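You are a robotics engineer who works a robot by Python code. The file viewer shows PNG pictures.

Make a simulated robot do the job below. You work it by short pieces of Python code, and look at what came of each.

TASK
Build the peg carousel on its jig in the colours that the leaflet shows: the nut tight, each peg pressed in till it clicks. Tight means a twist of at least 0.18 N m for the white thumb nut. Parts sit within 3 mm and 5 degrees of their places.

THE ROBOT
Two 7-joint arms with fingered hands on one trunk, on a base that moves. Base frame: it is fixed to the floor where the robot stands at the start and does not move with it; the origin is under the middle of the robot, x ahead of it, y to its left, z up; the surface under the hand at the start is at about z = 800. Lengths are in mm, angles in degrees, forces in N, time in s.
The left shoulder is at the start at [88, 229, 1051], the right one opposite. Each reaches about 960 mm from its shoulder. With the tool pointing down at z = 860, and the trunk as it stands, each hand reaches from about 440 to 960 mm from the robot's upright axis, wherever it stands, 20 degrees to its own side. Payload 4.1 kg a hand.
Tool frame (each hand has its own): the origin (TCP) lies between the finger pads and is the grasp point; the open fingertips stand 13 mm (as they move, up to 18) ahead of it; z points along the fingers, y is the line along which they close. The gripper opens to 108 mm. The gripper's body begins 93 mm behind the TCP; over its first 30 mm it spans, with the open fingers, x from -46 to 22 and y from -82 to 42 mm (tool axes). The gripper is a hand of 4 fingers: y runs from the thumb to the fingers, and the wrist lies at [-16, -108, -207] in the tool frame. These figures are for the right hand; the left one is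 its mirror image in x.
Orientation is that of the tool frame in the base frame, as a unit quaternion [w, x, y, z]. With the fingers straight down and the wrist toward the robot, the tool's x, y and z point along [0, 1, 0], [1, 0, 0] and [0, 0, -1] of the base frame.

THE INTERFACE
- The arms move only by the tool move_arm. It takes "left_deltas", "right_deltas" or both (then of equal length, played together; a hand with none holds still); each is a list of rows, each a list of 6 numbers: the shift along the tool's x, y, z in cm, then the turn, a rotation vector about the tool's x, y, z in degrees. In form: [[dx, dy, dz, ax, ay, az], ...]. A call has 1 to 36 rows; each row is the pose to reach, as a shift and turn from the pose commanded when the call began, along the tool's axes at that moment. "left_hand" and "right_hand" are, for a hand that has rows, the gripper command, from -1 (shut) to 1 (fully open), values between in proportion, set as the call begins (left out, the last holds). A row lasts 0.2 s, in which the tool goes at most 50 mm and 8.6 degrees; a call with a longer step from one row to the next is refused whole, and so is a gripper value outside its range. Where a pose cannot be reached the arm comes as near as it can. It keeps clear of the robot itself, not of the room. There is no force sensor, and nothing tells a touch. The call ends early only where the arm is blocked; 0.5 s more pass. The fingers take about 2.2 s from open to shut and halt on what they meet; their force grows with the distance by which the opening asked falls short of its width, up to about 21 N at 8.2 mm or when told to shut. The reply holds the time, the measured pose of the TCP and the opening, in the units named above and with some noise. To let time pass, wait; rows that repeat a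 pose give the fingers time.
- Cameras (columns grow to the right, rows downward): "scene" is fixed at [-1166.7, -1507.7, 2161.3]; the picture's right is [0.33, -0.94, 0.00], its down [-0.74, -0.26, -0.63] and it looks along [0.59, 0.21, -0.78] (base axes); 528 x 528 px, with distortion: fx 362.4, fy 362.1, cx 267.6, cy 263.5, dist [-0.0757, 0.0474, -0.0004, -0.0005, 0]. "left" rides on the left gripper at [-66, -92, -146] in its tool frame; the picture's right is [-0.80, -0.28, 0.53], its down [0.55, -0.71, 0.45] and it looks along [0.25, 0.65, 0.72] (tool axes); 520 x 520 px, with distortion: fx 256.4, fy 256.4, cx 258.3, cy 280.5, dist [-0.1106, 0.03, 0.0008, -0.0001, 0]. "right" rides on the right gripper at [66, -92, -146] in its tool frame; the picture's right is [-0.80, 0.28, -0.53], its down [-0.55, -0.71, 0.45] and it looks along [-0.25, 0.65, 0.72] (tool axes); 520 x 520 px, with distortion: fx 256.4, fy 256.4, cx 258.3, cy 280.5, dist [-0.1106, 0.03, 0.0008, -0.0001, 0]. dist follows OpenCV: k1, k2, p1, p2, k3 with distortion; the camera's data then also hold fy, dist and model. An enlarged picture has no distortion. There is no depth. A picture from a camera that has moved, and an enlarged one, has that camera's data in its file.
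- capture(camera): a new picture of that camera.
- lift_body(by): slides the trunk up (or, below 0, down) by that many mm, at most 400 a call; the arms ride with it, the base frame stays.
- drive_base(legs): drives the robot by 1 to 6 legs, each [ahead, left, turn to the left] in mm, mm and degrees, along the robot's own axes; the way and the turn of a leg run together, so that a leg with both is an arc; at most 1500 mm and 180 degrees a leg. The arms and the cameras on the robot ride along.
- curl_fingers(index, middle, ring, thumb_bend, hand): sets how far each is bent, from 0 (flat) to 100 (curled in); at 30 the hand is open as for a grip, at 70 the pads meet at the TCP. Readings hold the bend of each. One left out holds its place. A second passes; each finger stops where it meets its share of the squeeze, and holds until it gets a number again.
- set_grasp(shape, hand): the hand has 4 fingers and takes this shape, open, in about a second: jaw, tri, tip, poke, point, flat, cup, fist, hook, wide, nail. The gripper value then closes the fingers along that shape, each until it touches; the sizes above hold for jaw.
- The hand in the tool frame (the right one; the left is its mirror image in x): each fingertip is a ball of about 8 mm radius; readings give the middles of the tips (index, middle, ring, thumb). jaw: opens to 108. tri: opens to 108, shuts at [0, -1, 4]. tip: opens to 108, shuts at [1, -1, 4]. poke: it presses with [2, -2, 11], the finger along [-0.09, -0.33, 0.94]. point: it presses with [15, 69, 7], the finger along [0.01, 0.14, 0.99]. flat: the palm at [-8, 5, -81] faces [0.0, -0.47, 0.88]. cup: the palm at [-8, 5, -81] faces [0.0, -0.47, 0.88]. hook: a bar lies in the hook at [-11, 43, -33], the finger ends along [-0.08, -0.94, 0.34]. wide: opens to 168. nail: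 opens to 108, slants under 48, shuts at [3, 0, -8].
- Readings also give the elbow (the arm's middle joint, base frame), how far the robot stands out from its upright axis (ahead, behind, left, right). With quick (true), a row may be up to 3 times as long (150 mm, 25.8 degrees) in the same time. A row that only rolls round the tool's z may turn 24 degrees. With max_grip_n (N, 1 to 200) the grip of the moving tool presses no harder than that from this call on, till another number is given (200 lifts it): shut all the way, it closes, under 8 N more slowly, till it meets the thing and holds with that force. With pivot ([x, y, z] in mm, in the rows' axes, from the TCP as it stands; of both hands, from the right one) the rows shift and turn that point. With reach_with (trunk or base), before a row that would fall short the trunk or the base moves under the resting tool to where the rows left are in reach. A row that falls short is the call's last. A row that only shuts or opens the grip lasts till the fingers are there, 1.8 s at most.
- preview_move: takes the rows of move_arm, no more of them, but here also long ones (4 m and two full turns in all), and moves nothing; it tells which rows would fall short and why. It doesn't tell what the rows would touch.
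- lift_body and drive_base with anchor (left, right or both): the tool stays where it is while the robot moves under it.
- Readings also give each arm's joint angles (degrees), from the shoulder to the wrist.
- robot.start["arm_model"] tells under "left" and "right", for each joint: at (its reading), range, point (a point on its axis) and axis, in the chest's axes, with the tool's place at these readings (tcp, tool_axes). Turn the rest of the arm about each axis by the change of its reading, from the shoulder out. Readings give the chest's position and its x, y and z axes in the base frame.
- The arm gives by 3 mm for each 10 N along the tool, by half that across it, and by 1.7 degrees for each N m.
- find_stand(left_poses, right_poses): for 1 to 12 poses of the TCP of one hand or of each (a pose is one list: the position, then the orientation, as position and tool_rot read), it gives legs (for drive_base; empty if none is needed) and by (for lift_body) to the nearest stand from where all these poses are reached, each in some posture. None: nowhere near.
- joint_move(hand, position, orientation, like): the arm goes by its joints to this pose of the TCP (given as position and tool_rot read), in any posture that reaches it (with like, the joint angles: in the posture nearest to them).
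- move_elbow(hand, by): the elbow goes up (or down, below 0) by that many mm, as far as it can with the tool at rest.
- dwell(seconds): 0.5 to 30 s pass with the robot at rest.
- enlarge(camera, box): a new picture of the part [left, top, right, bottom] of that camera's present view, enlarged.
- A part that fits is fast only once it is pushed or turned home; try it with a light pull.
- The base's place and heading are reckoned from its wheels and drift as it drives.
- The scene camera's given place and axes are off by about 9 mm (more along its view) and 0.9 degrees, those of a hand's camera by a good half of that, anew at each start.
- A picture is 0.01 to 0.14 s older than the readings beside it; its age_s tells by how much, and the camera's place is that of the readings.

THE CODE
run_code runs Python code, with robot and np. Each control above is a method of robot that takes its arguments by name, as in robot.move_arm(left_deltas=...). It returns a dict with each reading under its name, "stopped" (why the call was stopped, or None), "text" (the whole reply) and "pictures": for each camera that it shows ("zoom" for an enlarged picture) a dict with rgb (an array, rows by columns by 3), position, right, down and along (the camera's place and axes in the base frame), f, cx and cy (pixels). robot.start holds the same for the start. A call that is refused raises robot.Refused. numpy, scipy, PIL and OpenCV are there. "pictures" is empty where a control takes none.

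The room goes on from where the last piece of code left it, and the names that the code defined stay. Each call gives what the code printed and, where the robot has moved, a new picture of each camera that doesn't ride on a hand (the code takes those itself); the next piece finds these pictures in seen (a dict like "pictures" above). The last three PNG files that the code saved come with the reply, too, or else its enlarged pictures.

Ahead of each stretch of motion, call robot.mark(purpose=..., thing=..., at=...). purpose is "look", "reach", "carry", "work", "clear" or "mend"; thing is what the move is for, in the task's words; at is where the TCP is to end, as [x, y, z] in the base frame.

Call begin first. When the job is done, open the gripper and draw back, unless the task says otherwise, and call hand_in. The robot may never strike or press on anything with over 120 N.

Request:
begin()

```text
The code runs in /workdir/runs/start0.
clock: 0.0
left_position: [673.4, -41.9, 1186.3]
left_tool_rot: [-0.001, 0.707, 0.707, -0.001]
left_gripper_width: 107.8
left_shape: jaw
left_bend: [30.0, 30.0, 30.0, 30.0]
left_fingertips: [[-8.5, 60.7, 4.6], [10.0, 61.6, 3.6], [27.6, 62.6, -0.4], [7.9, -61.1, 0.9]]
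left_joint angles: [124.0, 33.7, -77.4, 53.4, -89.2, 88.5, -133.0]
left_elbow: [395.2, 240.1, 1280.8]
right_position: [423.0, -524.9, 1150.0]
right_tool_rot: [-0.002, 0.706, 0.708, 0.001]
right_gripper_width: 107.7
right_shape: jaw
right_bend: [30.0, 30.0, 30.0, 30.0]
right_fingertips: [[8.2, 62.0, 3.3], [-9.8, 62.0, 4.3], [-27.8, 62.1, -0.1], [-7.2, -61.5, 2.0]]
right_joint angles: [5.8, 98.5, 47.7, 111.5, 101.9, -102.4, 29.5]
right_elbow: [96.4, -613.9, 1098.7]
trunk travel left (down, up): [-525.0, 415.0]
robot x, y, heading: [-2.6, -1.4, 0.1]
stands out: [755.0, 289.0, 314.0, 688.0]
chest position: [3.3, -2.4, 1019.2]
chest axes: [[1.0, 0.0, -0.0033], [0.0, 1.0, 0.0022], [0.0033, -0.0022, 1.0]]
at 0 s; pictures: scene
```

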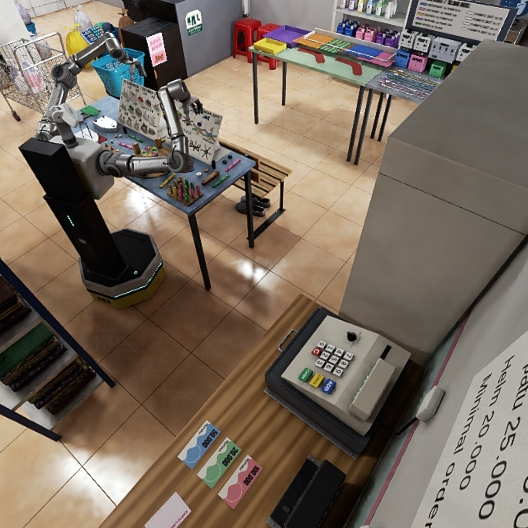

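```python
import numpy as np, cv2, json
from PIL import Image
print(robot.start.keys())
print(robot.start["arm_model"])
def save(p,name):
    Image.fromarray(np.asarray(p['rgb']).astype(np.uint8)).save(name)
r=robot.enlarge(camera="scene",box=[70,60,270,260]); save(r['pictures']['zoom'],'z0.png')
print({k:v for k,v in r['pictures']['zoom'].items() if k!='rgb'}, r['pictures']['zoom']['rgb'].shape)
for c in ['left','right']:
    r=robot.capture(camera=c); save(r['pictures'][c],c+'.png')
    print({k:v for k,v in r['pictures'][c].items() if k!='rgb'})
print(r['text'])
```

```text
dict_keys(['stopped', 'text', 'clock', 'left_position', 'left_tool_rot', 'left_gripper_width', 'left_shape', 'left_bend', 'left_fingertips', 'left_joint angles', 'left_elbow', 'right_position', 'right_tool_rot', 'right_gripper_width', 'right_shape', 'right_bend', 'right_fingertips', 'right_joint angles', 'right_elbow', 'trunk travel left (down, up)', 'robot x, y, heading', 'stands out', 'chest position', 'chest axes', 'pictures', 'arm_model'])
{'left': {'at': [124.0, 33.74, -77.38, 53.44, -89.18, 88.47, -133.02], 'range': [[-66.0, 170.0], [-23.0, 147.0], [-147.0, 147.0], [2.0, 144.0], [-164.0, 164.0], [-115.0, 115.0], [-172.0, 172.0]], 'point': [[66.6, 167.9, 0.2], [84.5, 231.5, 32.5], [175.6, 244.7, 101.2], [391.5, 244.3, 263.2], [468.6, 188.8, 319.2], [556.2, -19.4, 379.1], [589.5, -19.6, 335.4]], 'axis': [[0.001, -0.956, -0.2934], [-0.5619, -0.2433, 0.7907], [-0.7927, -0.1151, -0.5987], [0.6, 0.0269, -0.7996], [-0.559, 0.7291, -0.3949], [0.5809, 0.6843, 0.4409], [-0.6064, 0.0024, 0.7951]], 'slides': [False, False, False, False, False, False, False], 'tcp': [665.6, -36.3, 172.8], 'tool_axes': [[-0.0006, 1.0, -0.0035], [1.0, 0.0007, 0.0058], [0.0058, -0.0035, -1.0]]}, 'right': {'at': [5.83, 98.52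, 47.66, 111.47, 101.85, -102.37, 29.49], 'range': [[-66.0, 170.0], [-23.0, 147.0], [-147.0, 147.0], [2.0, 144.0], [-164.0, 164.0], [-115.0, 115.0], [-172.0, 172.0]], 'point': [[66.6, -163.4, 0.9], [68.8, -237.0, 1.2], [70.5, -350.5, 18.5], [93.2, -611.3, 84.1], [158.2, -587.8, 169.9], [306.4, -536.0, 343.1], [339.8, -536.2, 299.4]], 'axis': [[-0.001, -0.9547, 0.2976], [-0.9945, -0.0302, -0.1003], [0.0148, -0.9884, 0.1511], [-0.805, 0.0779, 0.5882], [0.5466, 0.4831, 0.684], [0.3913, -0.8695, 0.3014], [0.6061, -0.0029, -0.7953]], 'slides': [False, False, False, False, False, False, False], 'tcp': [415.8, -520.6, 136.7], 'tool_axes': [[0.0002, 1.0, -0.0034], [1.0, -0.0002, 0.0054], [0.0054, -0.0034, -1.0]]}}
{'position': array([-1166.7, -1507.7,  2161.3]), 'right': array([ 0.3327, -0.943 ,  0.    ]), 'down': array([-0.7355, -0.2595, -0.6259]), 'along': array([ 0.5902,  0.2082, -0.7799]), 'f': 928.7, 'cx': 521.1, 'cy': 536.8, 'age_s': 0.064} (528, 528, 3)
{'position': array([ 582.6, -107.6, 1333.6]), 'right': array([-0.2821, -0.7974, -0.5334]), 'down': array([-0.7071,  0.5485, -0.4462]), 'along': array([ 0.6484,  0.2513, -0.7187]), 'f': 256.4, 'cx': 258.3, 'cy': 280.5, 'fy': 256.4, 'dist': array([-1.106e-01,  3.000e-02,  8.000e-04, -1.000e-04,  0.000e+00]), 'model': 'radial', 'age_s': 0.052}
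{'position': array([ 330.9, -459.8, 1295.5]), 'right': array([ 0.284 , -0.7987,  0.5305]), 'down': array([-0.707 , -0.5482, -0.4468]), 'along': array([ 0.6477, -0.2481, -0.7204]), 'f': 256.4, 'cx': 258.3, 'cy': 280.5, 'fy': 256.4, 'dist': array([-1.106e-01,  3.000e-02,  8.000e-04, -1.000e-04,  0.000e+00]), 'model': 'radial', 'age_s': 0.046}
taken
at 0 s; pictures: z0.png, left.png, right.png
```

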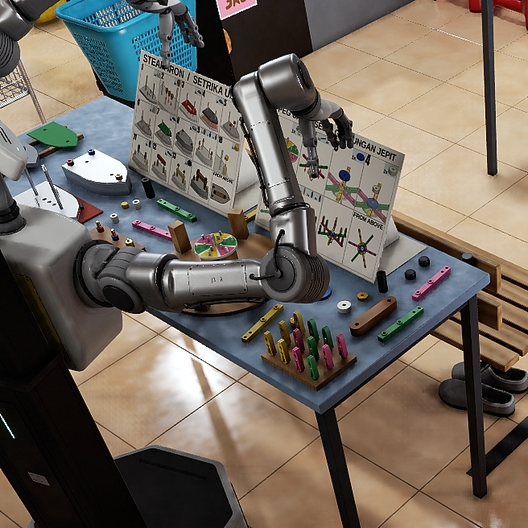

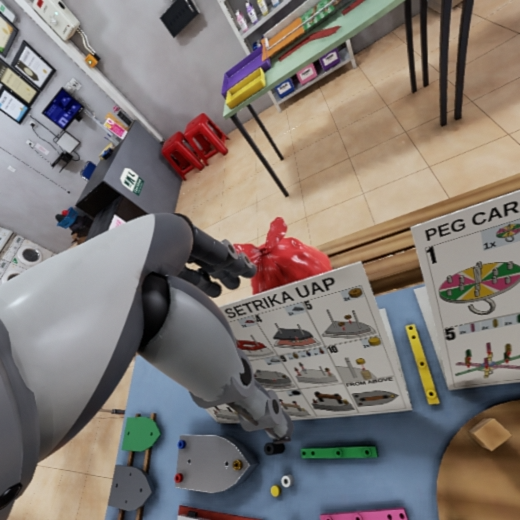

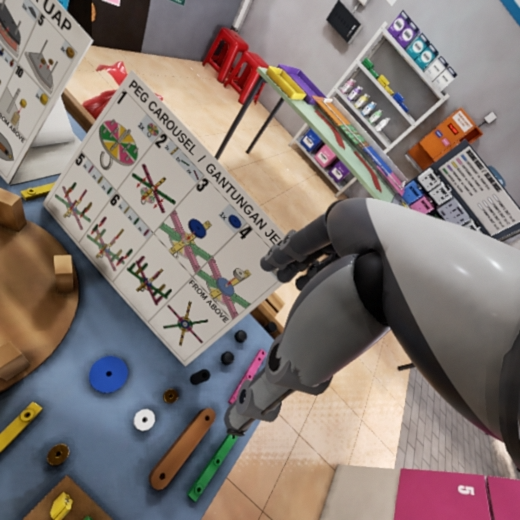

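```python
def zoom(cam,box,name=None):
    r=robot.enlarge(camera=cam,box=box); p=r['pictures']['zoom']
    if name: save(p,name)
    return p
p=zoom('right',[35,65,295,365],'z1.png'); print(p['rgb'].shape)
p=zoom('right',[85,85,185,185],'z2.png')
p=zoom('right',[115,135,215,235],'z3.png')
```

```text
(520, 520, 3)
at 0 s; pictures: z1.png, z2.png, z3.png
```

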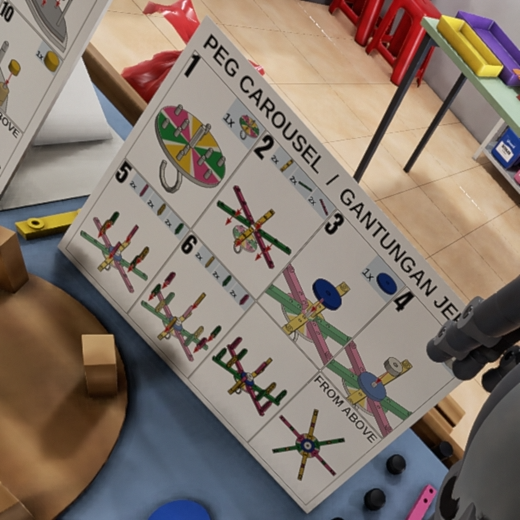

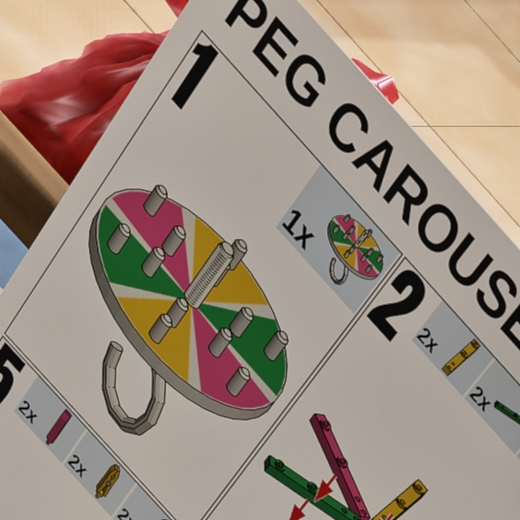

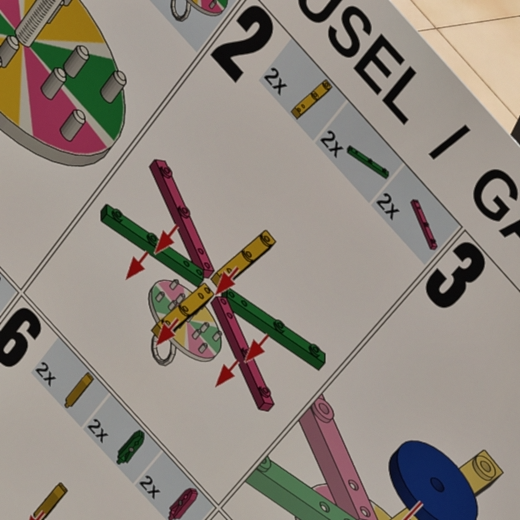

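```python
lib=r'''
import numpy as np, cv2
from PIL import Image
from scipy.spatial.transform import Rotation as Rot
def save(p,name):
    a=p['rgb'] if isinstance(p,dict) else p
    Image.fromarray(np.asarray(a).astype(np.uint8)).save(name)
def camR(p): return np.array([p['right'],p['down'],p['along']],float)
def camK(p): return np.array([[p['f'],0,p['cx']],[0,p.get('fy',p['f']),p['cy']],[0,0,1]],float)
def camD(p): return np.array(p.get('dist',np.zeros(5)),float)
def proj(p,X):
    X=np.asarray(X,float); sh=X.shape[:-1]
    Y=(X.reshape(-1,3)-p['position'])@camR(p).T
    z=np.where(Y[:,2]>1e-6,Y[:,2],np.nan)
    x=Y[:,0]/z;y=Y[:,1]/z
    k1,k2,p1,p2,k3=camD(p); r2=x*x+y*y
    s=1+k1*r2+k2*r2**2+k3*r2**3
    xd=x*s+2*p1*x*y+p2*(r2+2*x*x); yd=y*s+p1*(r2+2*y*y)+2*p2*x*y
    K=camK(p)
    return np.stack([K[0,0]*xd+K[0,2],K[1,1]*yd+K[1,2]],-1).reshape(sh+(2,))
def ray(p,uv):
    uv=np.asarray(uv,float).reshape(-1,1,2)
    n=cv2.undistortPointsIter(uv,camK(p),camD(p),None,None,(3,100,1e-10)).reshape(-1,2)
    d=np.c_[n,np.ones(len(n))]@camR(p)
    return d/np.linalg.norm(d,axis=1,keepdims=True)
def onz(p,uv,z):
    d=ray(p,uv); t=(z-p['position'][2])/d[:,2]
    o=p['position']+d*t[:,None]
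    return o[0] if np.ndim(uv)==1 else o
def tri(obs):
    A=np.zeros((3,3));b=np.zeros(3);L=[]
    for p,uv in obs:
        d=ray(p,uv)[0];M=np.eye(3)-np.outer(d,d);A+=M;b+=M@p['position'];L.append((M,p['position']))
    X=np.linalg.solve(A,b)
    return X,[round(float(np.linalg.norm(M@(X-o))),2) for M,o in L]
def warp(ps,O,U,V,w,h):
    if isinstance(ps,dict): ps=[ps]
    jj,ii=np.meshgrid(np.arange(w),np.arange(h))
    X=np.asarray(O,float)+jj[...,None]*np.asarray(U,float)+ii[...,None]*np.asarray(V,float)
    acc=np.zeros((h,w,3));ws=np.zeros((h,w))
    for p in ps:
        uv=np.nan_to_num(proj(p,X),nan=-1e4).astype(np.float32)
        H,W=p['rgb'].shape[:2]
        m=np.clip(np.minimum(np.minimum(uv[...,0]-1,W-2-uv[...,0]),np.minimum(uv[...,1]-1,H-2-uv[...,1])),0,30)
        im=cv2.remap(np.asarray(p['rgb']).astype(np.uint8),uv[...,0],uv[...,1],cv2.INTER_CUBIC)
        acc+=im*m[...,None];ws+=m
    return (acc/np.maximum(ws,1e-6)[...,None]).clip(0,255).astype(np.uint8)
def ortho(ps,x0,x1,y0,y1,z,s,grid=50):
    # up = +x, left = +y
    w=int((y1-y0)*s);h=int((x1-x0)*s)
    im=warp(ps,[x1,y1,z],[0,-1/s,0],[-1/s,0,0],w,h).copy()
    if grid:
        for x in np.arange(np.ceil(x0/grid)*grid,x1,grid):
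            i=int(round((x1-x)*s)); cv2.line(im,(0,i),(10,i),(255,255,0),1); cv2.putText(im,str(int(x)),(12,i+4),0,0.4,(255,255,0),1)
            for y in np.arange(np.ceil(y0/grid)*grid,y1,grid):
                j=int(round((y1-y)*s)); cv2.drawMarker(im,(j,i),(255,255,255),cv2.MARKER_CROSS,5,1)
        for y in np.arange(np.ceil(y0/grid)*grid,y1,grid):
            j=int(round((y1-y)*s)); cv2.line(im,(j,0),(j,10),(255,255,0),1); cv2.putText(im,str(int(y)),(j-15,22),0,0.4,(255,255,0),1)
    return im
def q2R(q): return Rot.from_quat([q[1],q[2],q[3],q[0]]).as_matrix()
def R2q(R):
    q=Rot.from_matrix(R).as_quat(); return [float(q[3]),float(q[0]),float(q[1]),float(q[2])]
'''
open('lib.py','w').write(lib); exec(lib)
def zoom(cam,box,name=None):
    r=robot.enlarge(camera=cam,box=[int(b) for b in box]); p=r['pictures']['zoom']
    if name: save(p,name)
    return p
def tiles(cam,box,size=87,step=72):
    out=[]
    W=528 if cam=='scene' else 520
    xs=np.linspace(box[0],box[2]-size,max(1,int(np.ceil((box[2]-box[0]-size)/step))+1))
    ys=np.linspace(box[1],box[3]-size,max(1,int(np.ceil((box[3]-box[1]-size)/step))+1))
    for y in ys:
        for x in xs:
            x_=int(np.clip(x,0,W-size));y_=int(np.clip(y,0,W-size))
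            out.append(zoom(cam,[x_,y_,x_+size,y_+size]))
    return out
R0=robot.capture(camera='right')['pictures']['right']
L0=robot.capture(camera='left')['pictures']['left']
S0=robot.start['pictures']['scene']
TR0=tiles('right',[0,60,300,520])
print(len(TR0))
a=onz(R0,[43,205],802);b=onz(R0,[185,367],802);print(a,b)
# leaflet plane: find top-left
u=(b-a)/np.linalg.norm(b-a)
d=ray(R0,[132,70])[0]; t=((a-R0['position'])@u)/(d@u); c=R0['position']+t*d; print(c)
v=(a-c);H=np.linalg.norm(v);v/=H;W=np.linalg.norm(b-a);print(W,H,v)
s=5
im=warp(TR0,c-5*u-5*v,u/s,v/s,int((W+10)*s),int((H+10)*s)); save(im,'leaf.png'); print(im.shape)
```

```text
28
[ 617.3981749  -155.35602643  802.        ] [ 485.01021168 -557.49260592  802.        ]
[ 761.08575428 -202.65962164 1065.57075298]
423.3679267132975 303.89684501943174 [-0.47281695  0.15565675 -0.86730335]
(1569, 2166, 3)
at 0 s; pictures: none, as the robot has not moved
```

View /workdir/runs/start0/leaf.png

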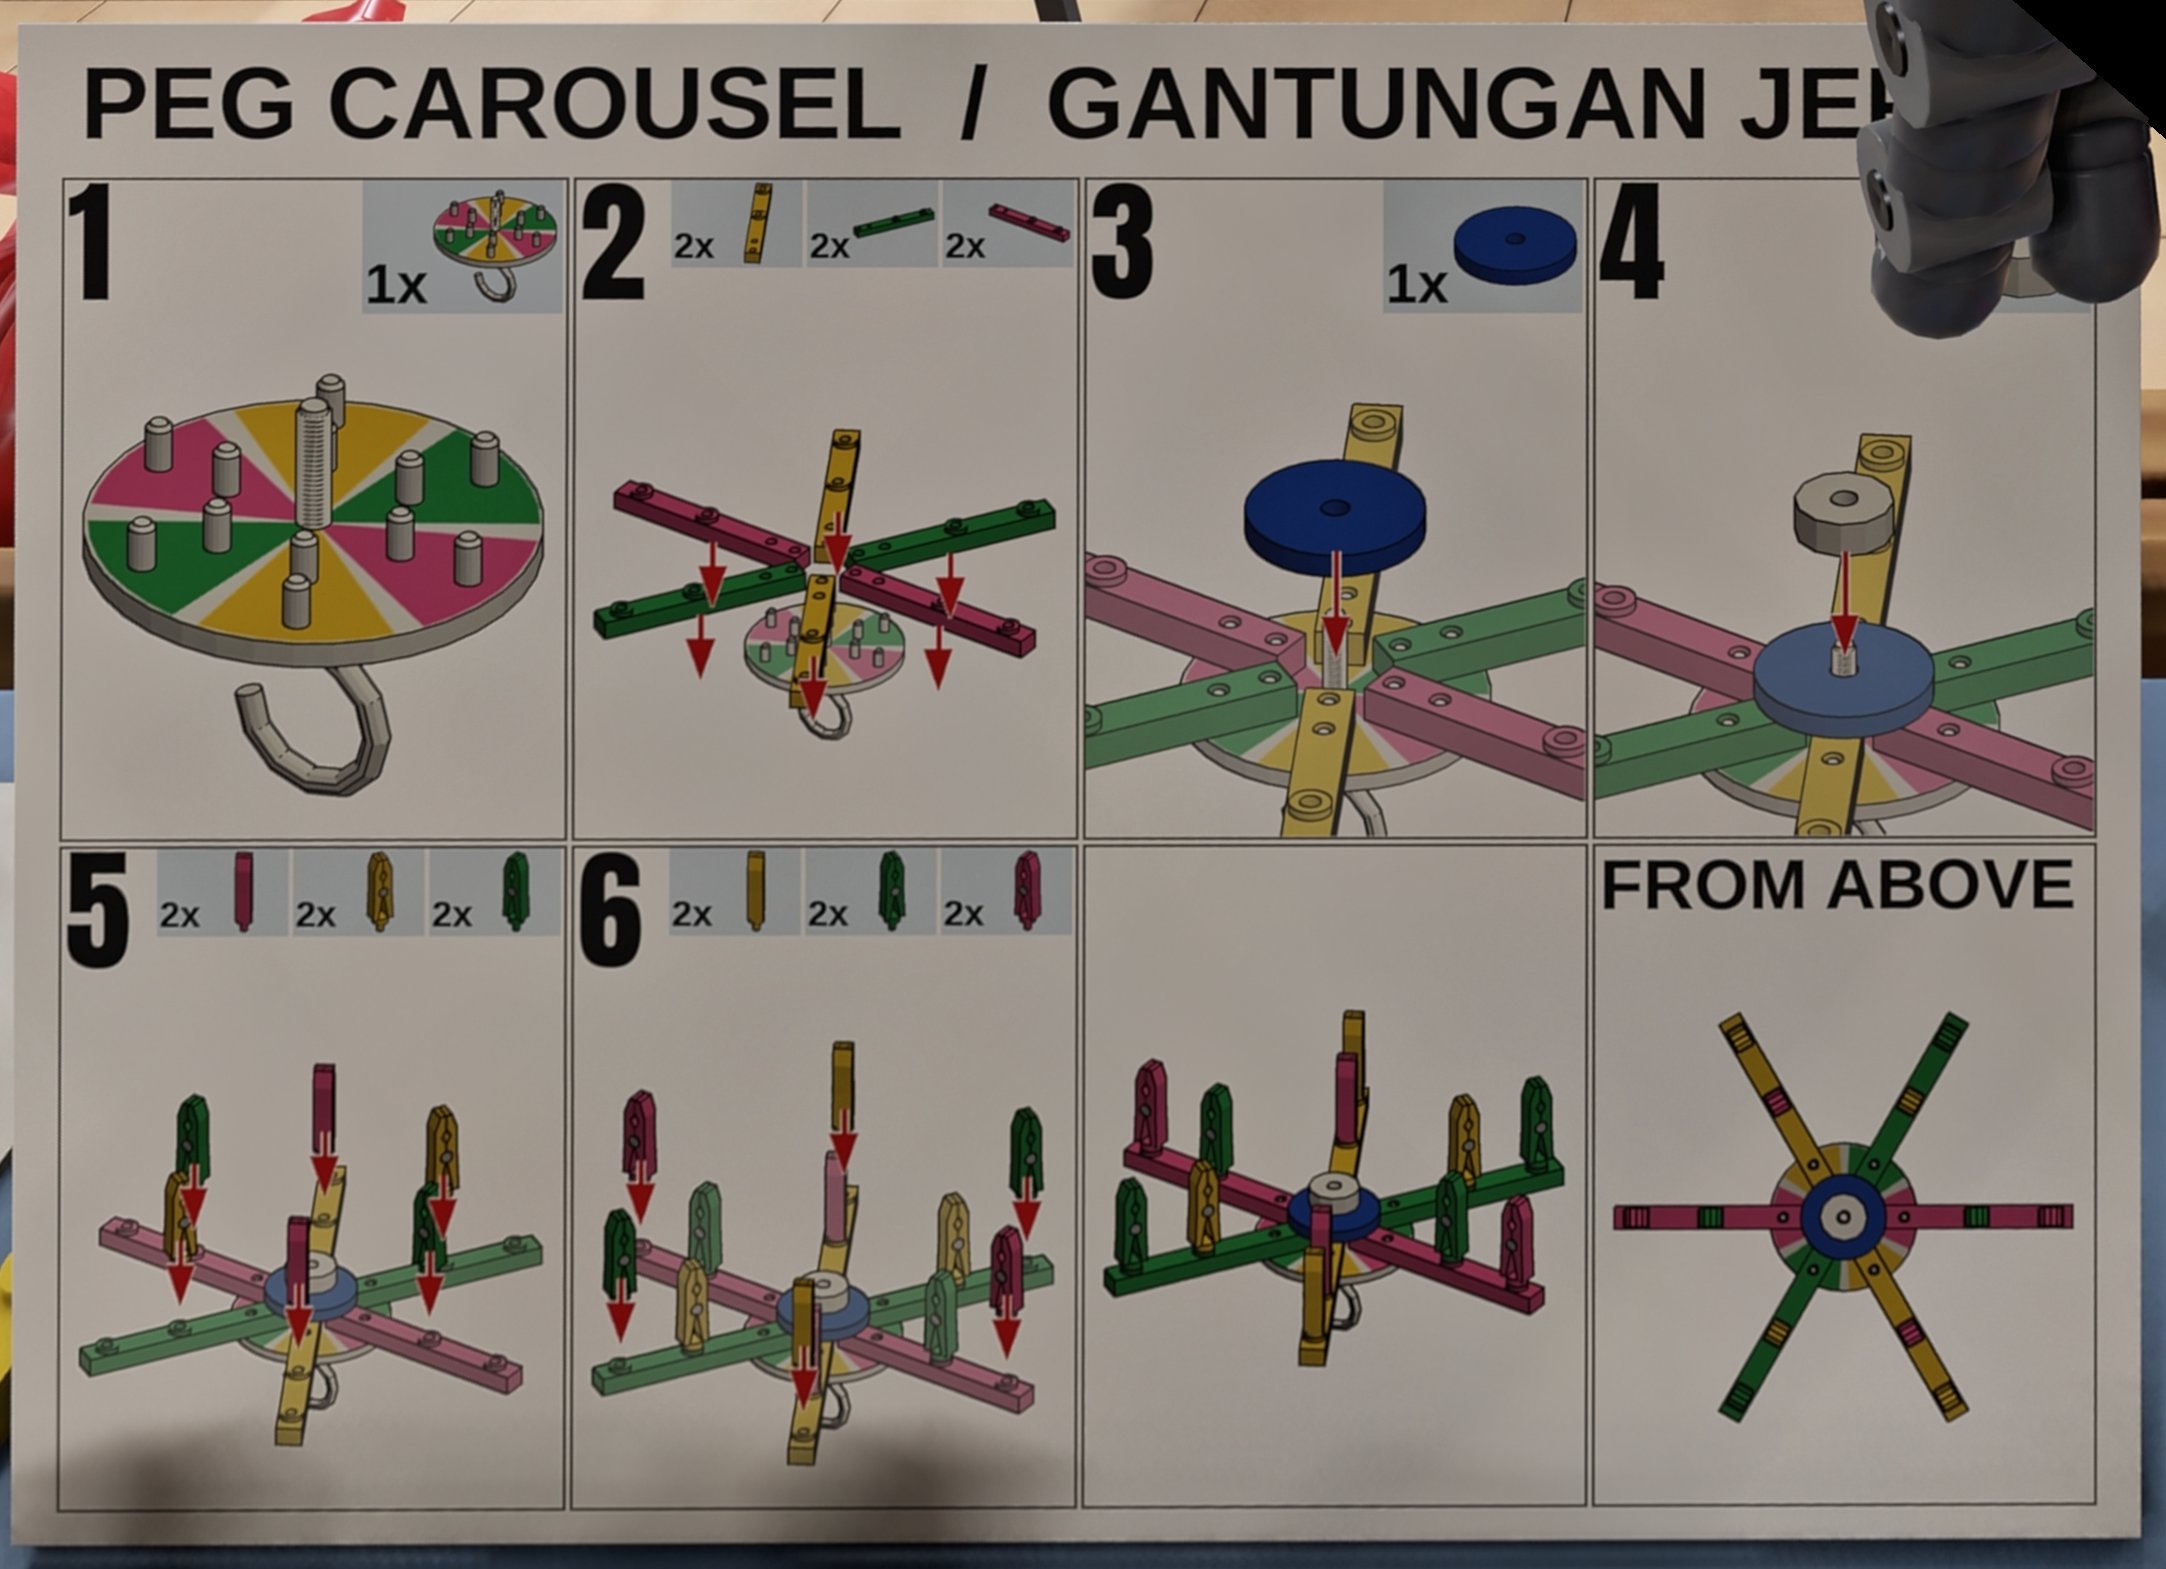

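```python
TS0=tiles('scene',[70,90,260,220],size=88,step=60)
TL0=tiles('left',[100,300,520,520])
im=warp(TS0,S0['position']+1000*(S0['along']+S0['right']*(70-267.6)/362+S0['down']*(90-263.5)/362),S0['right']*1000/362/8,S0['down']*1000/362/8,190*8,135*8); save(im,'scene_big.png')
save(ortho(TR0,200,800,-750,-50,800,2),'oR.png')
save(ortho(TL0,300,900,-450,450,800,1.6),'oL.png')
```

```text
at 0 s; pictures: scene_big.png, oR.png, oL.png
```

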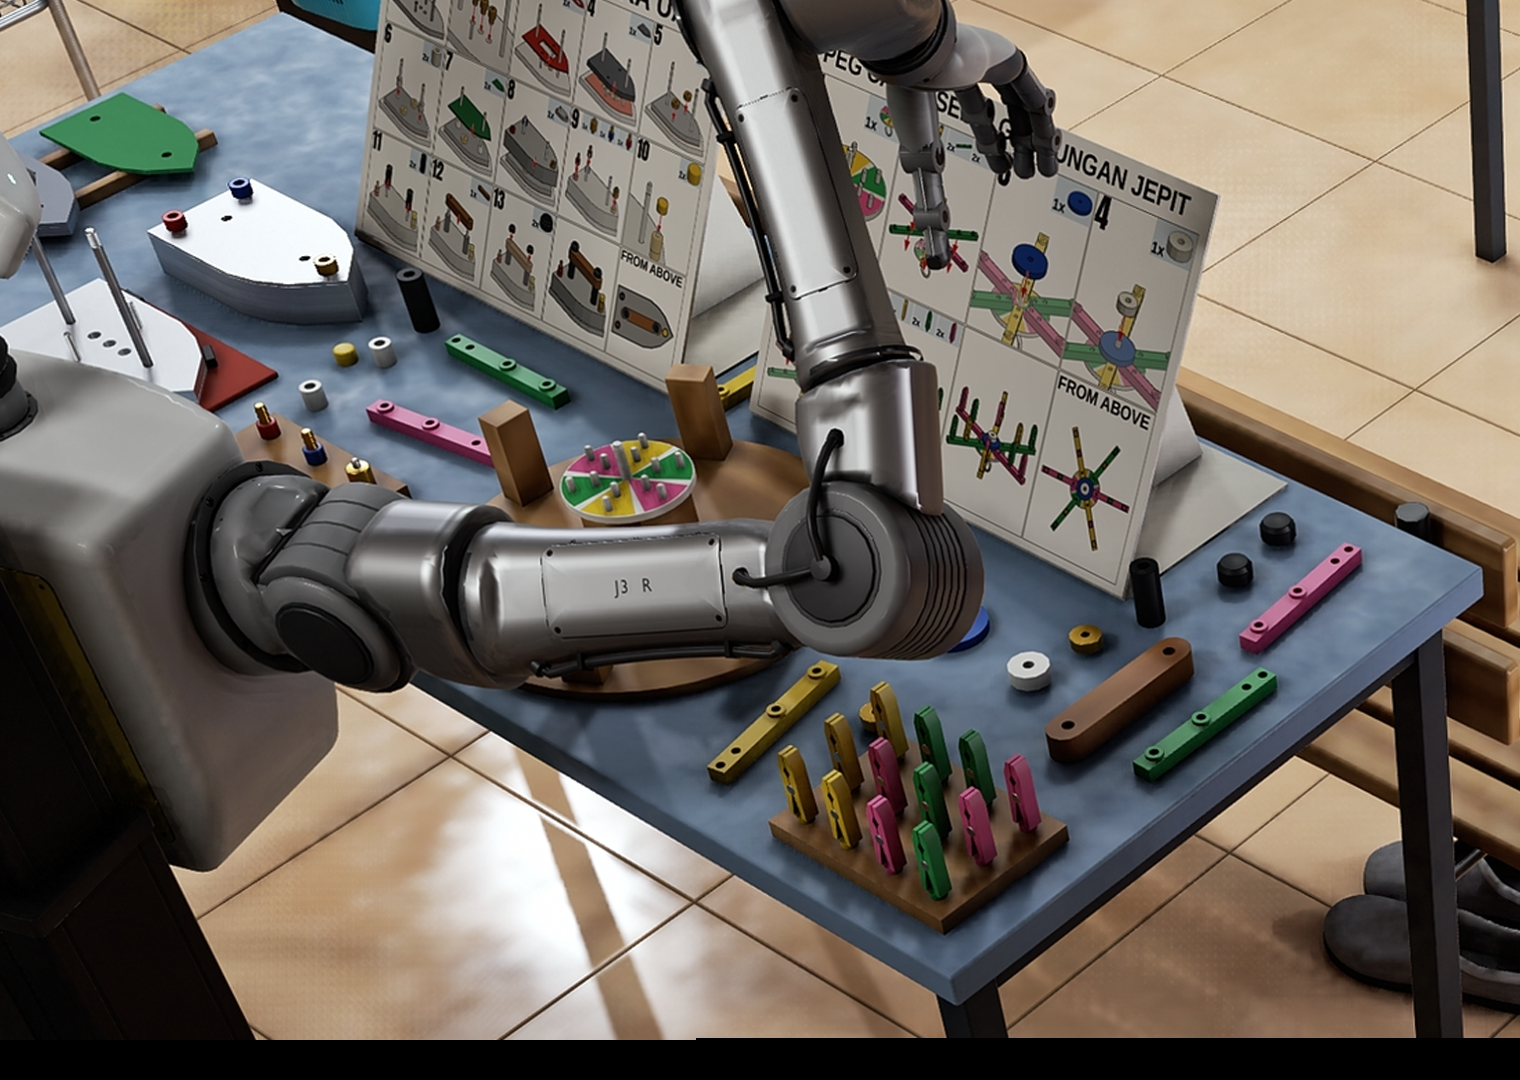

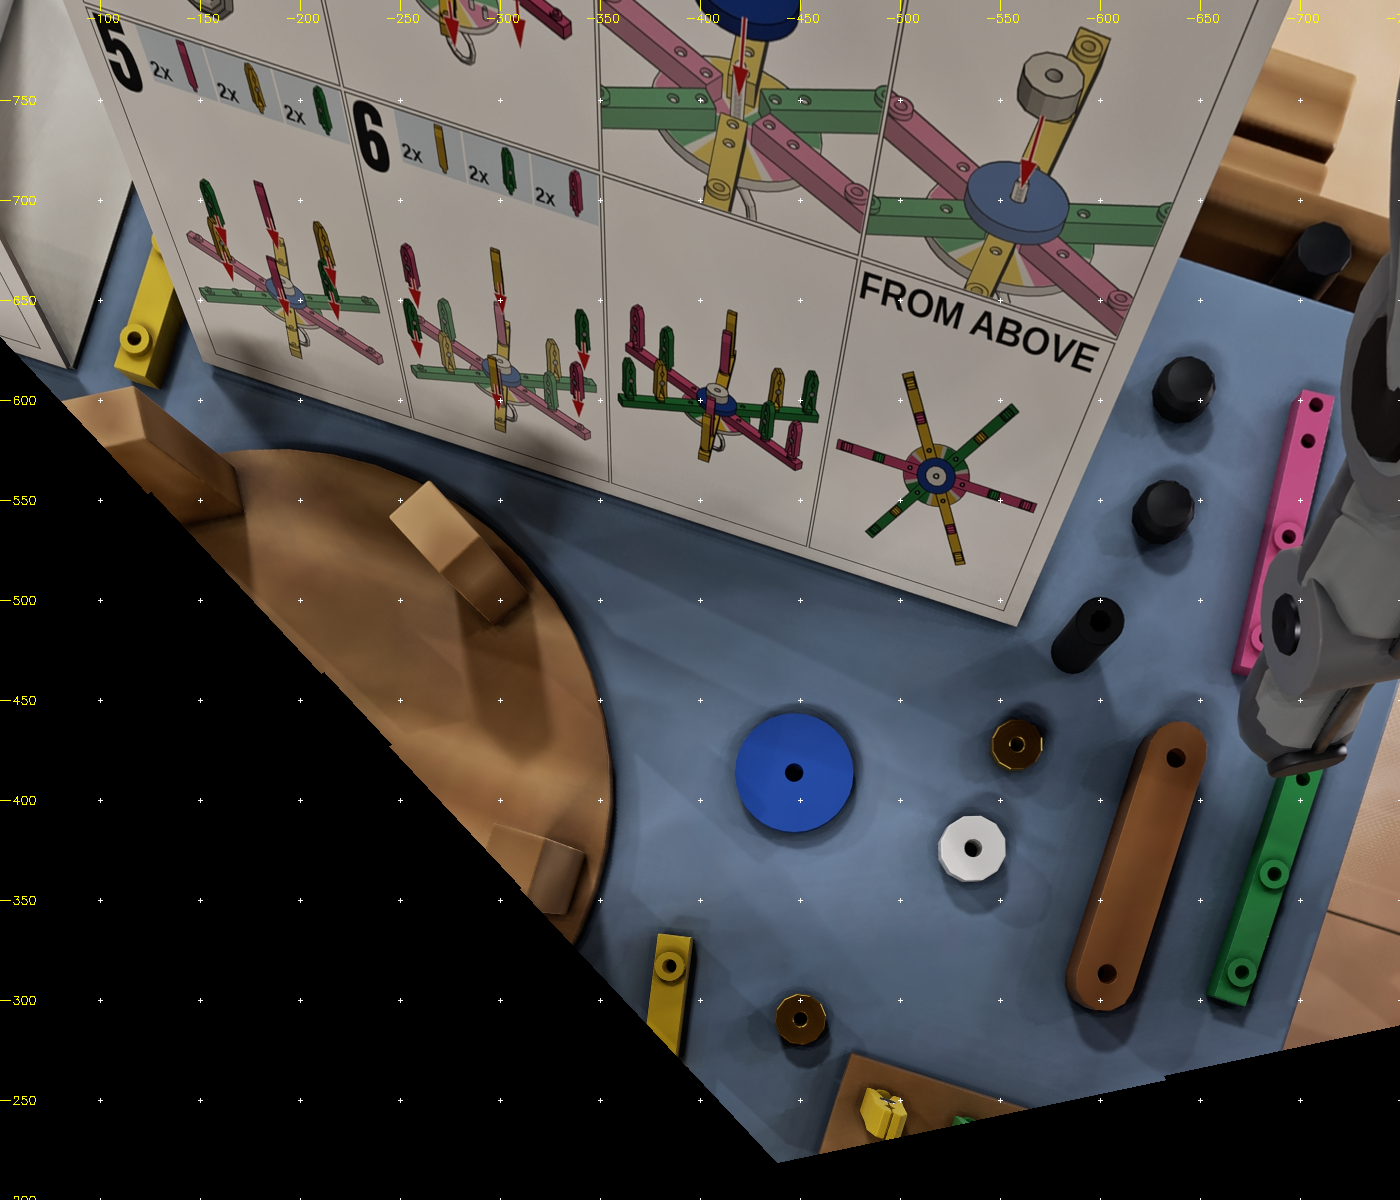

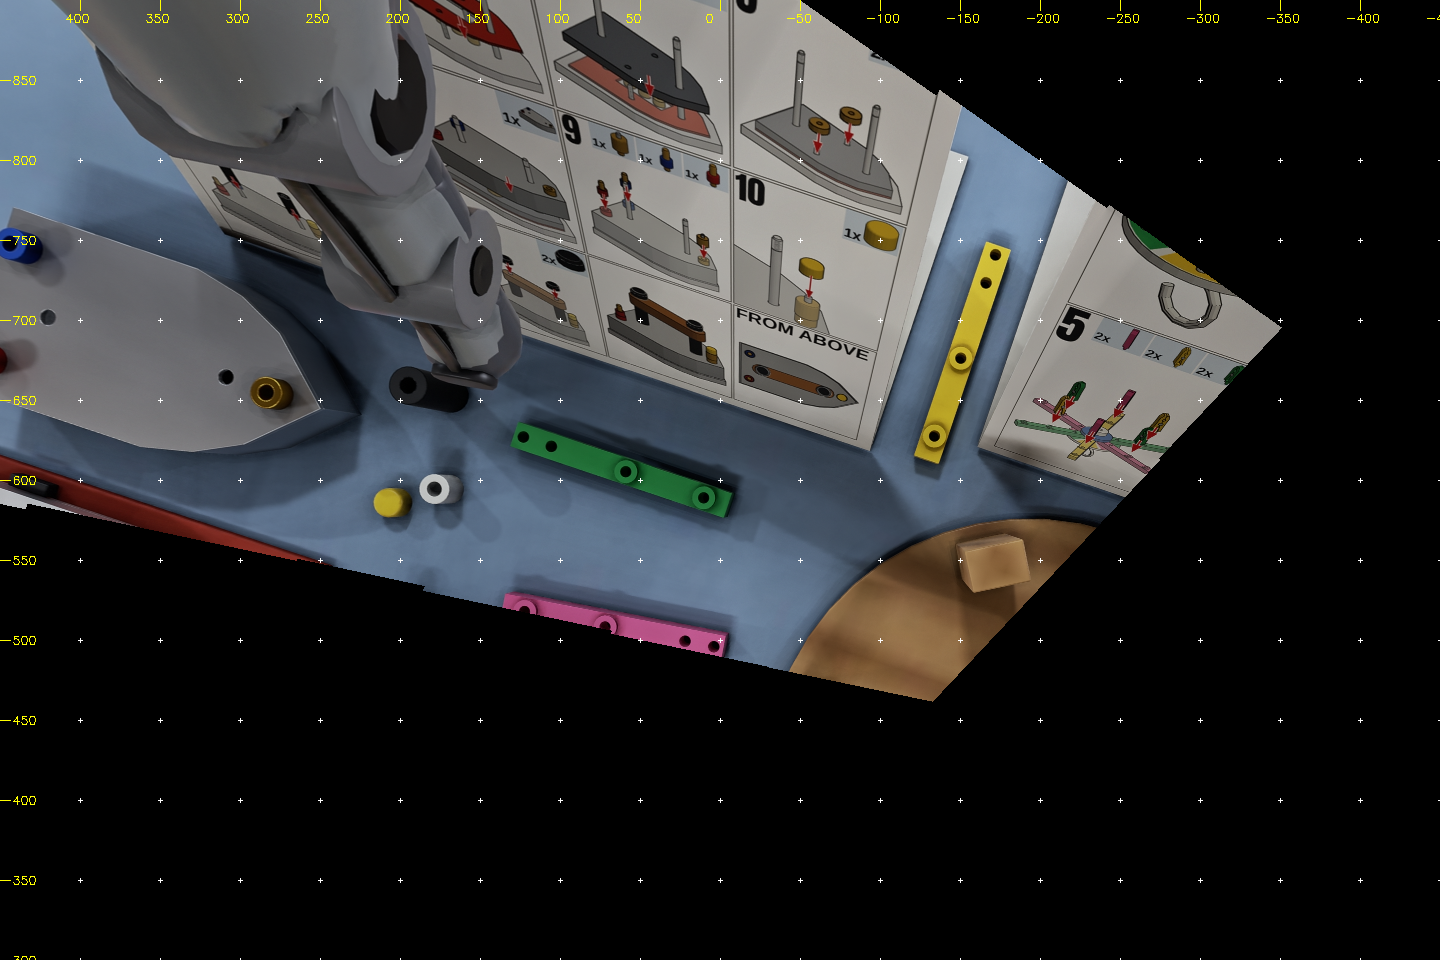

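View /workdir/runs/start0/scene_big.png

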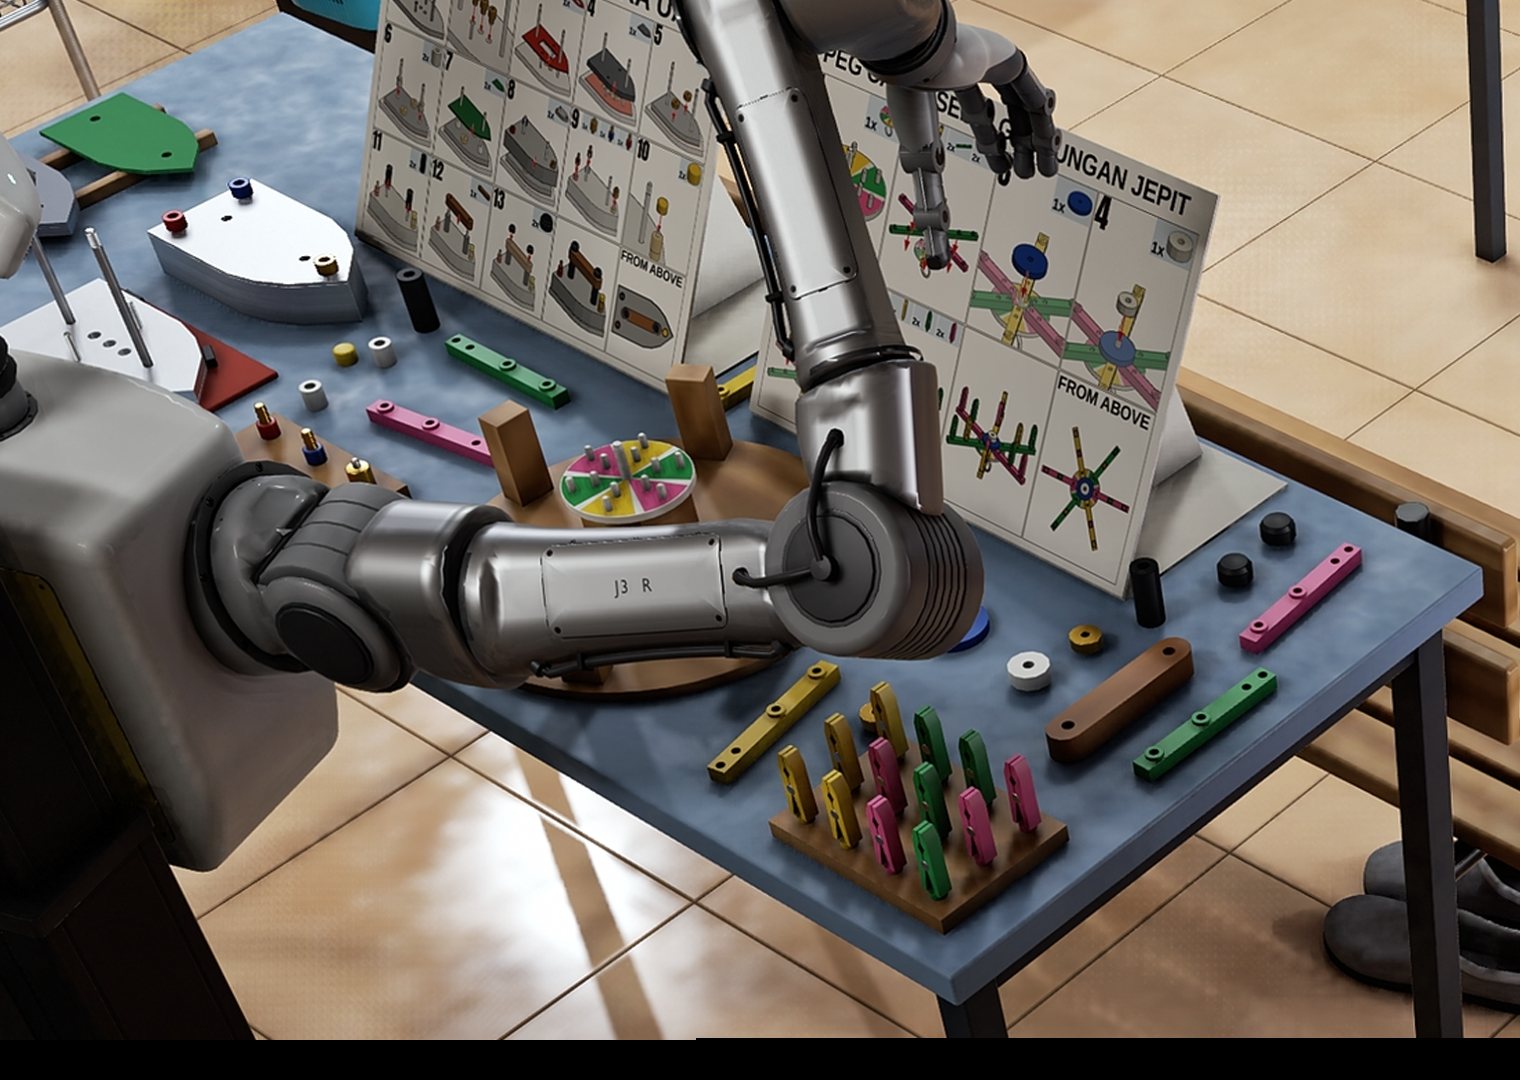

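View /workdir/runs/start0/oR.png

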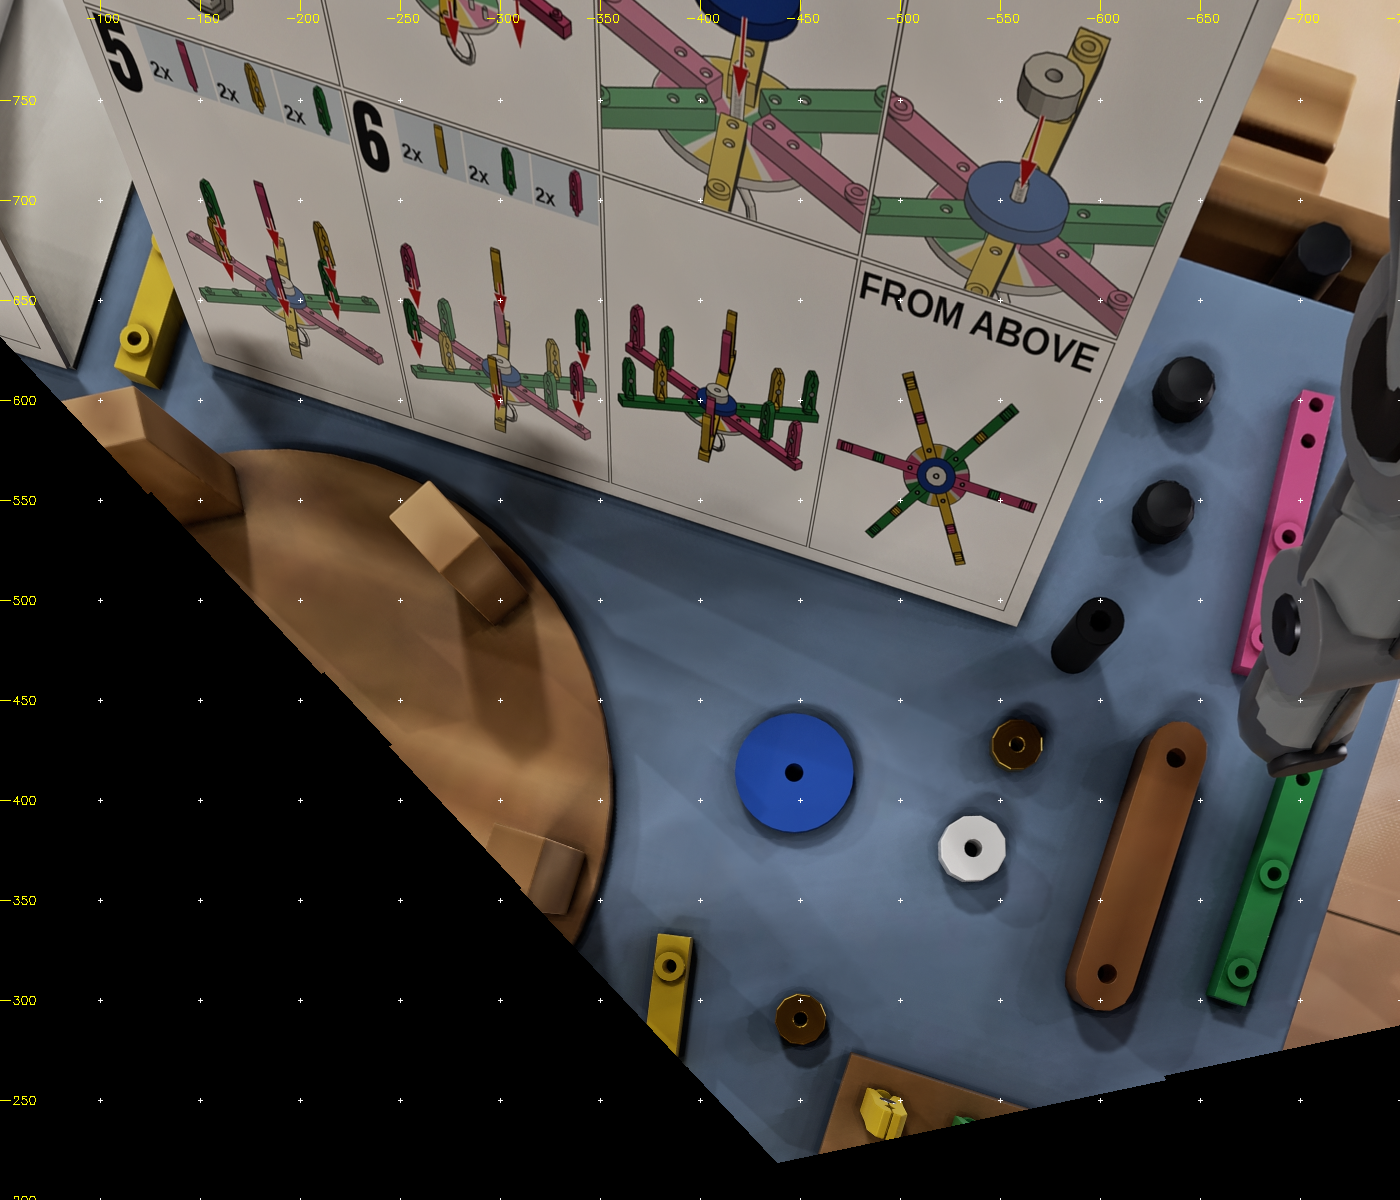

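View /workdir/runs/start0/oL.png

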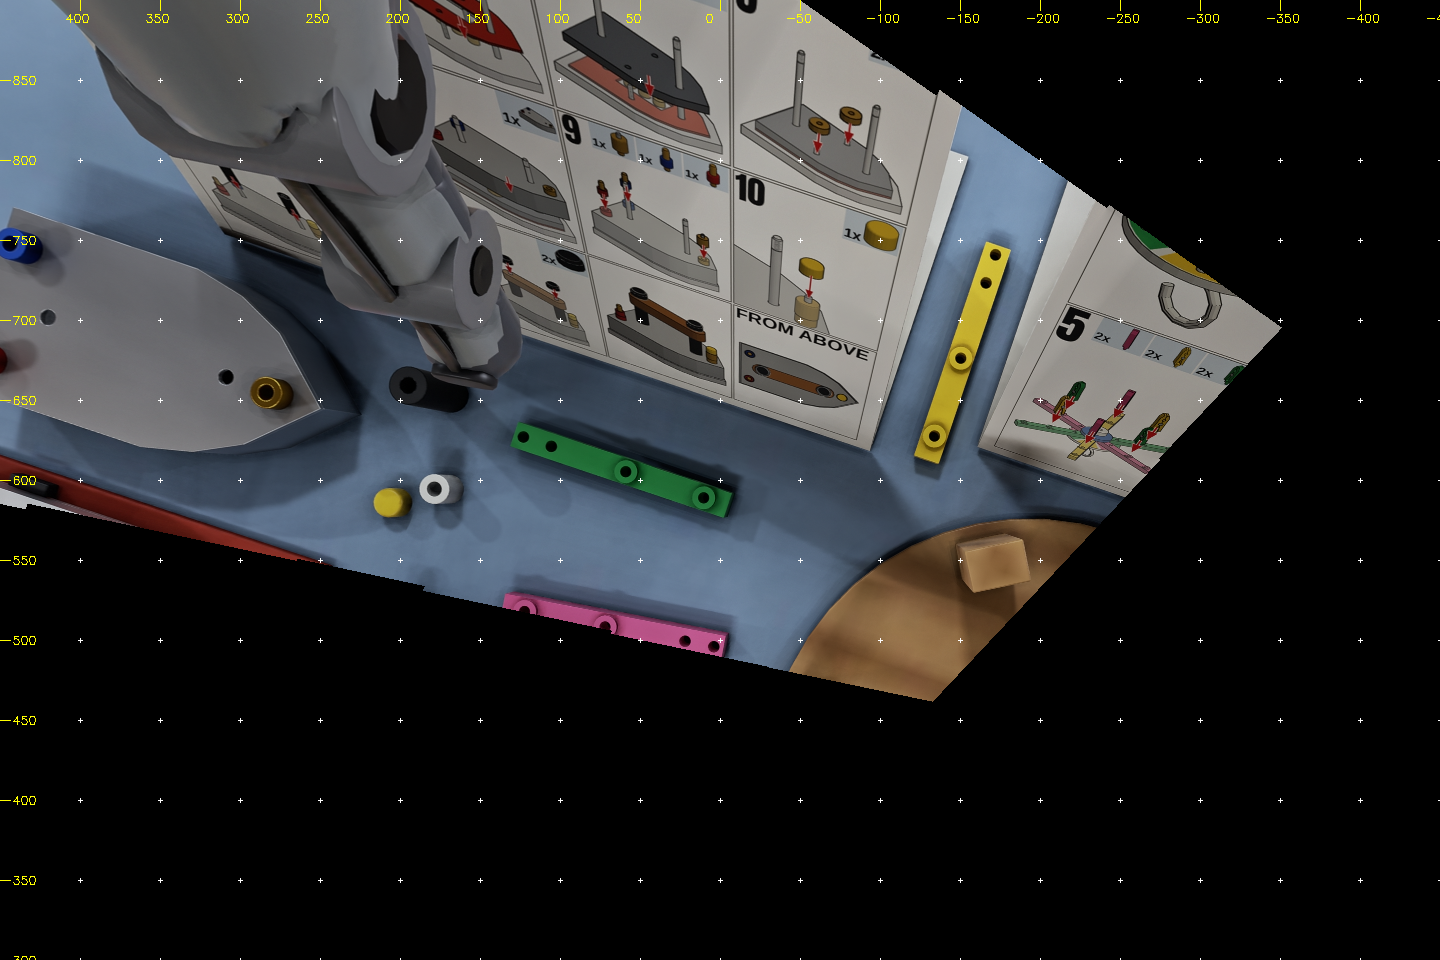

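```python
lib2=r'''
from scipy.optimize import least_squares
AM=robot.start['arm_model']
def fk(h,q,full=False):
    m=AM[h];R=np.eye(3);t=np.zeros(3);P=[];A=[]
    for i in range(7):
        a=np.array(m['axis'][i]);a=a/np.linalg.norm(a);p=np.array(m['point'][i])
        P.append(R@p+t);A.append(R@a)
        Ri=Rot.from_rotvec(a*np.radians(q[i]-m['at'][i])).as_matrix()
        t=R@(p-Ri@p)+t;R=R@Ri
    pos=R@np.array(m['tcp'])+t;Rt=R@np.array(m['tool_axes']).T
    return (pos,Rt,np.array(P),np.array(A)) if full else (pos,Rt)
def Rdown(psi,tx=0,ty=0):
    R0=np.array([[0,1,0],[1,0,0],[0,0,-1.]]).T
    return Rot.from_euler('z',psi,degrees=True).as_matrix()@R0@Rot.from_rotvec(np.radians([tx,ty,0])).as_matrix()
def ik(h,pos,R,q0,it=60):
    rg=np.array(AM[h]['range']);mid=rg.mean(1);half=(rg[:,1]-rg[:,0])/2
    q=np.array(q0,float)
    for k in range(it):
        p,Rt,P,A=fk(h,q,True)
        e=np.r_[(pos-p)/300,Rot.from_matrix(R@Rt.T).as_rotvec()]
        J=np.vstack([np.cross(A,p-P).T/300,A.T])
        Ji=J.T@np.linalg.inv(J@J.T+1e-3*np.eye(6))
        g=-((q-mid)/half)**5*0.3*(k<it-8)
        dq=Ji@e+(np.eye(7)-Ji@J)@g
        n=np.abs(dq).max()
        if n>0.3:dq*=0.3/n
        q=np.clip(q+np.degrees(dq),rg[:,0],rg[:,1])
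    p,Rt=fk(h,q)
    err=np.linalg.norm(pos-p)+300*np.linalg.norm(Rot.from_matrix(R@Rt.T).as_rotvec())
    return q,err,np.min(half-np.abs(q-mid))
'''
open('lib2.py','w').write(lib2); exec(lib2)
def sb(u,v): # pixel of scene_big -> pseudo camera
    return [u,v]
SB=dict(position=S0['position'],right=S0['right'],down=S0['down'],along=S0['along'],f=362*8,cx=(267.6-70)*8,cy=(263.5-90)*8)
for n,uv,z in [('corner',(958,985),800),('far corner',(1482,570),800),('near edge',(420,675),800),('nut',(1028,664),814),('hub',(628,478),865),('pillar0',(692,372),865),('Y2h',(720,765),814),('Y2o',(816,671),816),('rack',(772,822),815),('rack',(945,918),815),('rack',(1068,828),815),('Gs',(548,385),816),('Ps',(385,408),816)]:
    print(n,onz(SB,uv,z).round(0))
print(tri([(SB,(692,372)),(L0,proj(L0,[548,-171,800]))]))
print(tri([(SB,(1028,664)),(R0,proj(R0,[376,-536,800]))]))
print(tri([(SB,(548,385)),(L0,proj(L0,[589,10,800]))]))
import time
for dz in [0,200,300,400]:
    ch=np.array([3,-2,1019+dz])
    for name,p in [('hub',[415,-195,900]),('near',[280,-220,900]),('rack',[170,-580,870]),('P2',[535,-692,810])]:
        out=[]
        for sgn in [1,-1]:
            q=np.array(AM['right']['at']);o=[]
            for psi in np.arange(0,241,20)*sgn:
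                q,e,m=ik('right',np.array(p)-ch,Rdown(psi),q,30)
                if e>3:break
                o.append((int(psi),int(m)))
            out=o[::-1]+out[1:] if sgn<0 else o
        print(dz,name,out)
```

```text
corner [  54. -629.  800.]
far corner [ 609. -800.  800.]
near edge [221. -94. 800.]
nut [ 369. -529.  814.]
hub [ 415. -174.  865.]
pillar0 [ 559. -146.  865.]
Y2h [ 190. -371.  814.]
Y2o [ 307. -385.  816.]
rack [ 146. -438.  815.]
rack [  97. -600.  815.]
rack [ 210. -639.  815.]
Gs [568.   8. 816.]
Ps [495. 115. 816.]
(array([ 550.06500889, -158.79051682,  874.37260864]), [4.34, 4.34])
(array([ 372.27082854, -530.84803032,  813.86207863]), [3.83, 3.83])
(array([585.33969079,  14.33106237, 804.58188839]), [6.38, 6.38])
0 hub []
0 near []
0 rack [(0, 2), (20, 9), (40, 15), (60, 10), (80, 5), (100, 0)]
0 P2 [(-180, 5), (-160, 11), (-140, 13), (-120, 16), (-100, 21), (-80, 30), (-60, 40), (-40, 41), (-20, 44), (0, 48), (20, 45), (40, 33), (60, 21), (80, 8)]
200 hub []
200 near []
200 rack [(-20, 2), (0, 7), (20, 13), (40, 19), (60, 19), (80, 18), (100, 17), (120, 16), (140, 16), (160, 15), (180, 14), (200, 6)]
200 P2 [(-160, 13), (-140, 19), (-120, 14), (-100, 16), (-80, 27), (-60, 39), (-40, 49), (-20, 56), (0, 56), (20, 52), (40, 40), (60, 27)]
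300 hub [(-80, 3), (-60, 9), (-40, 17), (-20, 10), (0, 5), (20, 5), (40, 6), (60, 8), (80, 10), (100, 15), (120, 20), (140, 24), (160, 27), (180, 28), (200, 27), (220, 24), (240, 19)]
300 near []
300 rack [(-240, 14), (-220, 18), (-200, 24), (-180, 24), (-160, 17), (-140, 11), (-120, 13), (-100, 16), (-80, 12), (-60, 10), (-40, 11), (-20, 13), (0, 17), (20, 22), (40, 24), (60, 23), (80, 22), (100, 23), (120, 25), (140, 32), (160, 25), (180, 19), (200, 13), (220, 8), (240, 2)]
300 P2 [(-140, 12), (-120, 33), (-100, 36), (-80, 41), (-60, 50), (-40, 58), (-20, 64), (0, 63), (20, 54), (40, 28)]
400 hub [(-100, 4), (-80, 10), (-60, 17), (-40, 27), (-20, 25), (0, 21), (20, 20), (40, 21), (60, 22), (80, 23), (100, 27), (120, 32), (140, 36), (160, 38), (180, 34), (200, 31), (220, 30), (240, 28)]
400 near [(-120, 1), (-100, 7), (-80, 15), (-60, 23), (-40, 19), (-20, 15), (0, 12), (20, 11), (40, 12), (60, 13), (80, 13), (100, 12), (120, 13), (140, 15), (160, 17), (180, 17), (200, 16), (220, 15), (240, 12)]
400 rack [(-240, 14), (-220, 19), (-200, 25), (-180, 20), (-160, 13), (-140, 13), (-120, 19), (-100, 22), (-80, 22), (-60, 20), (-40, 21), (-20, 25), (0, 31), (20, 31), (40, 29), (60, 29), (80, 30), (100, 34), (120, 39), (140, 31), (160, 24), (180, 19), (200, 16), (220, 13), (240, 9)]
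400 P2 [(-100, 25), (-80, 40), (-60, 48), (-40, 52), (-20, 51), (0, 41)]
at 0 s; pictures: none, as the robot has not moved
```

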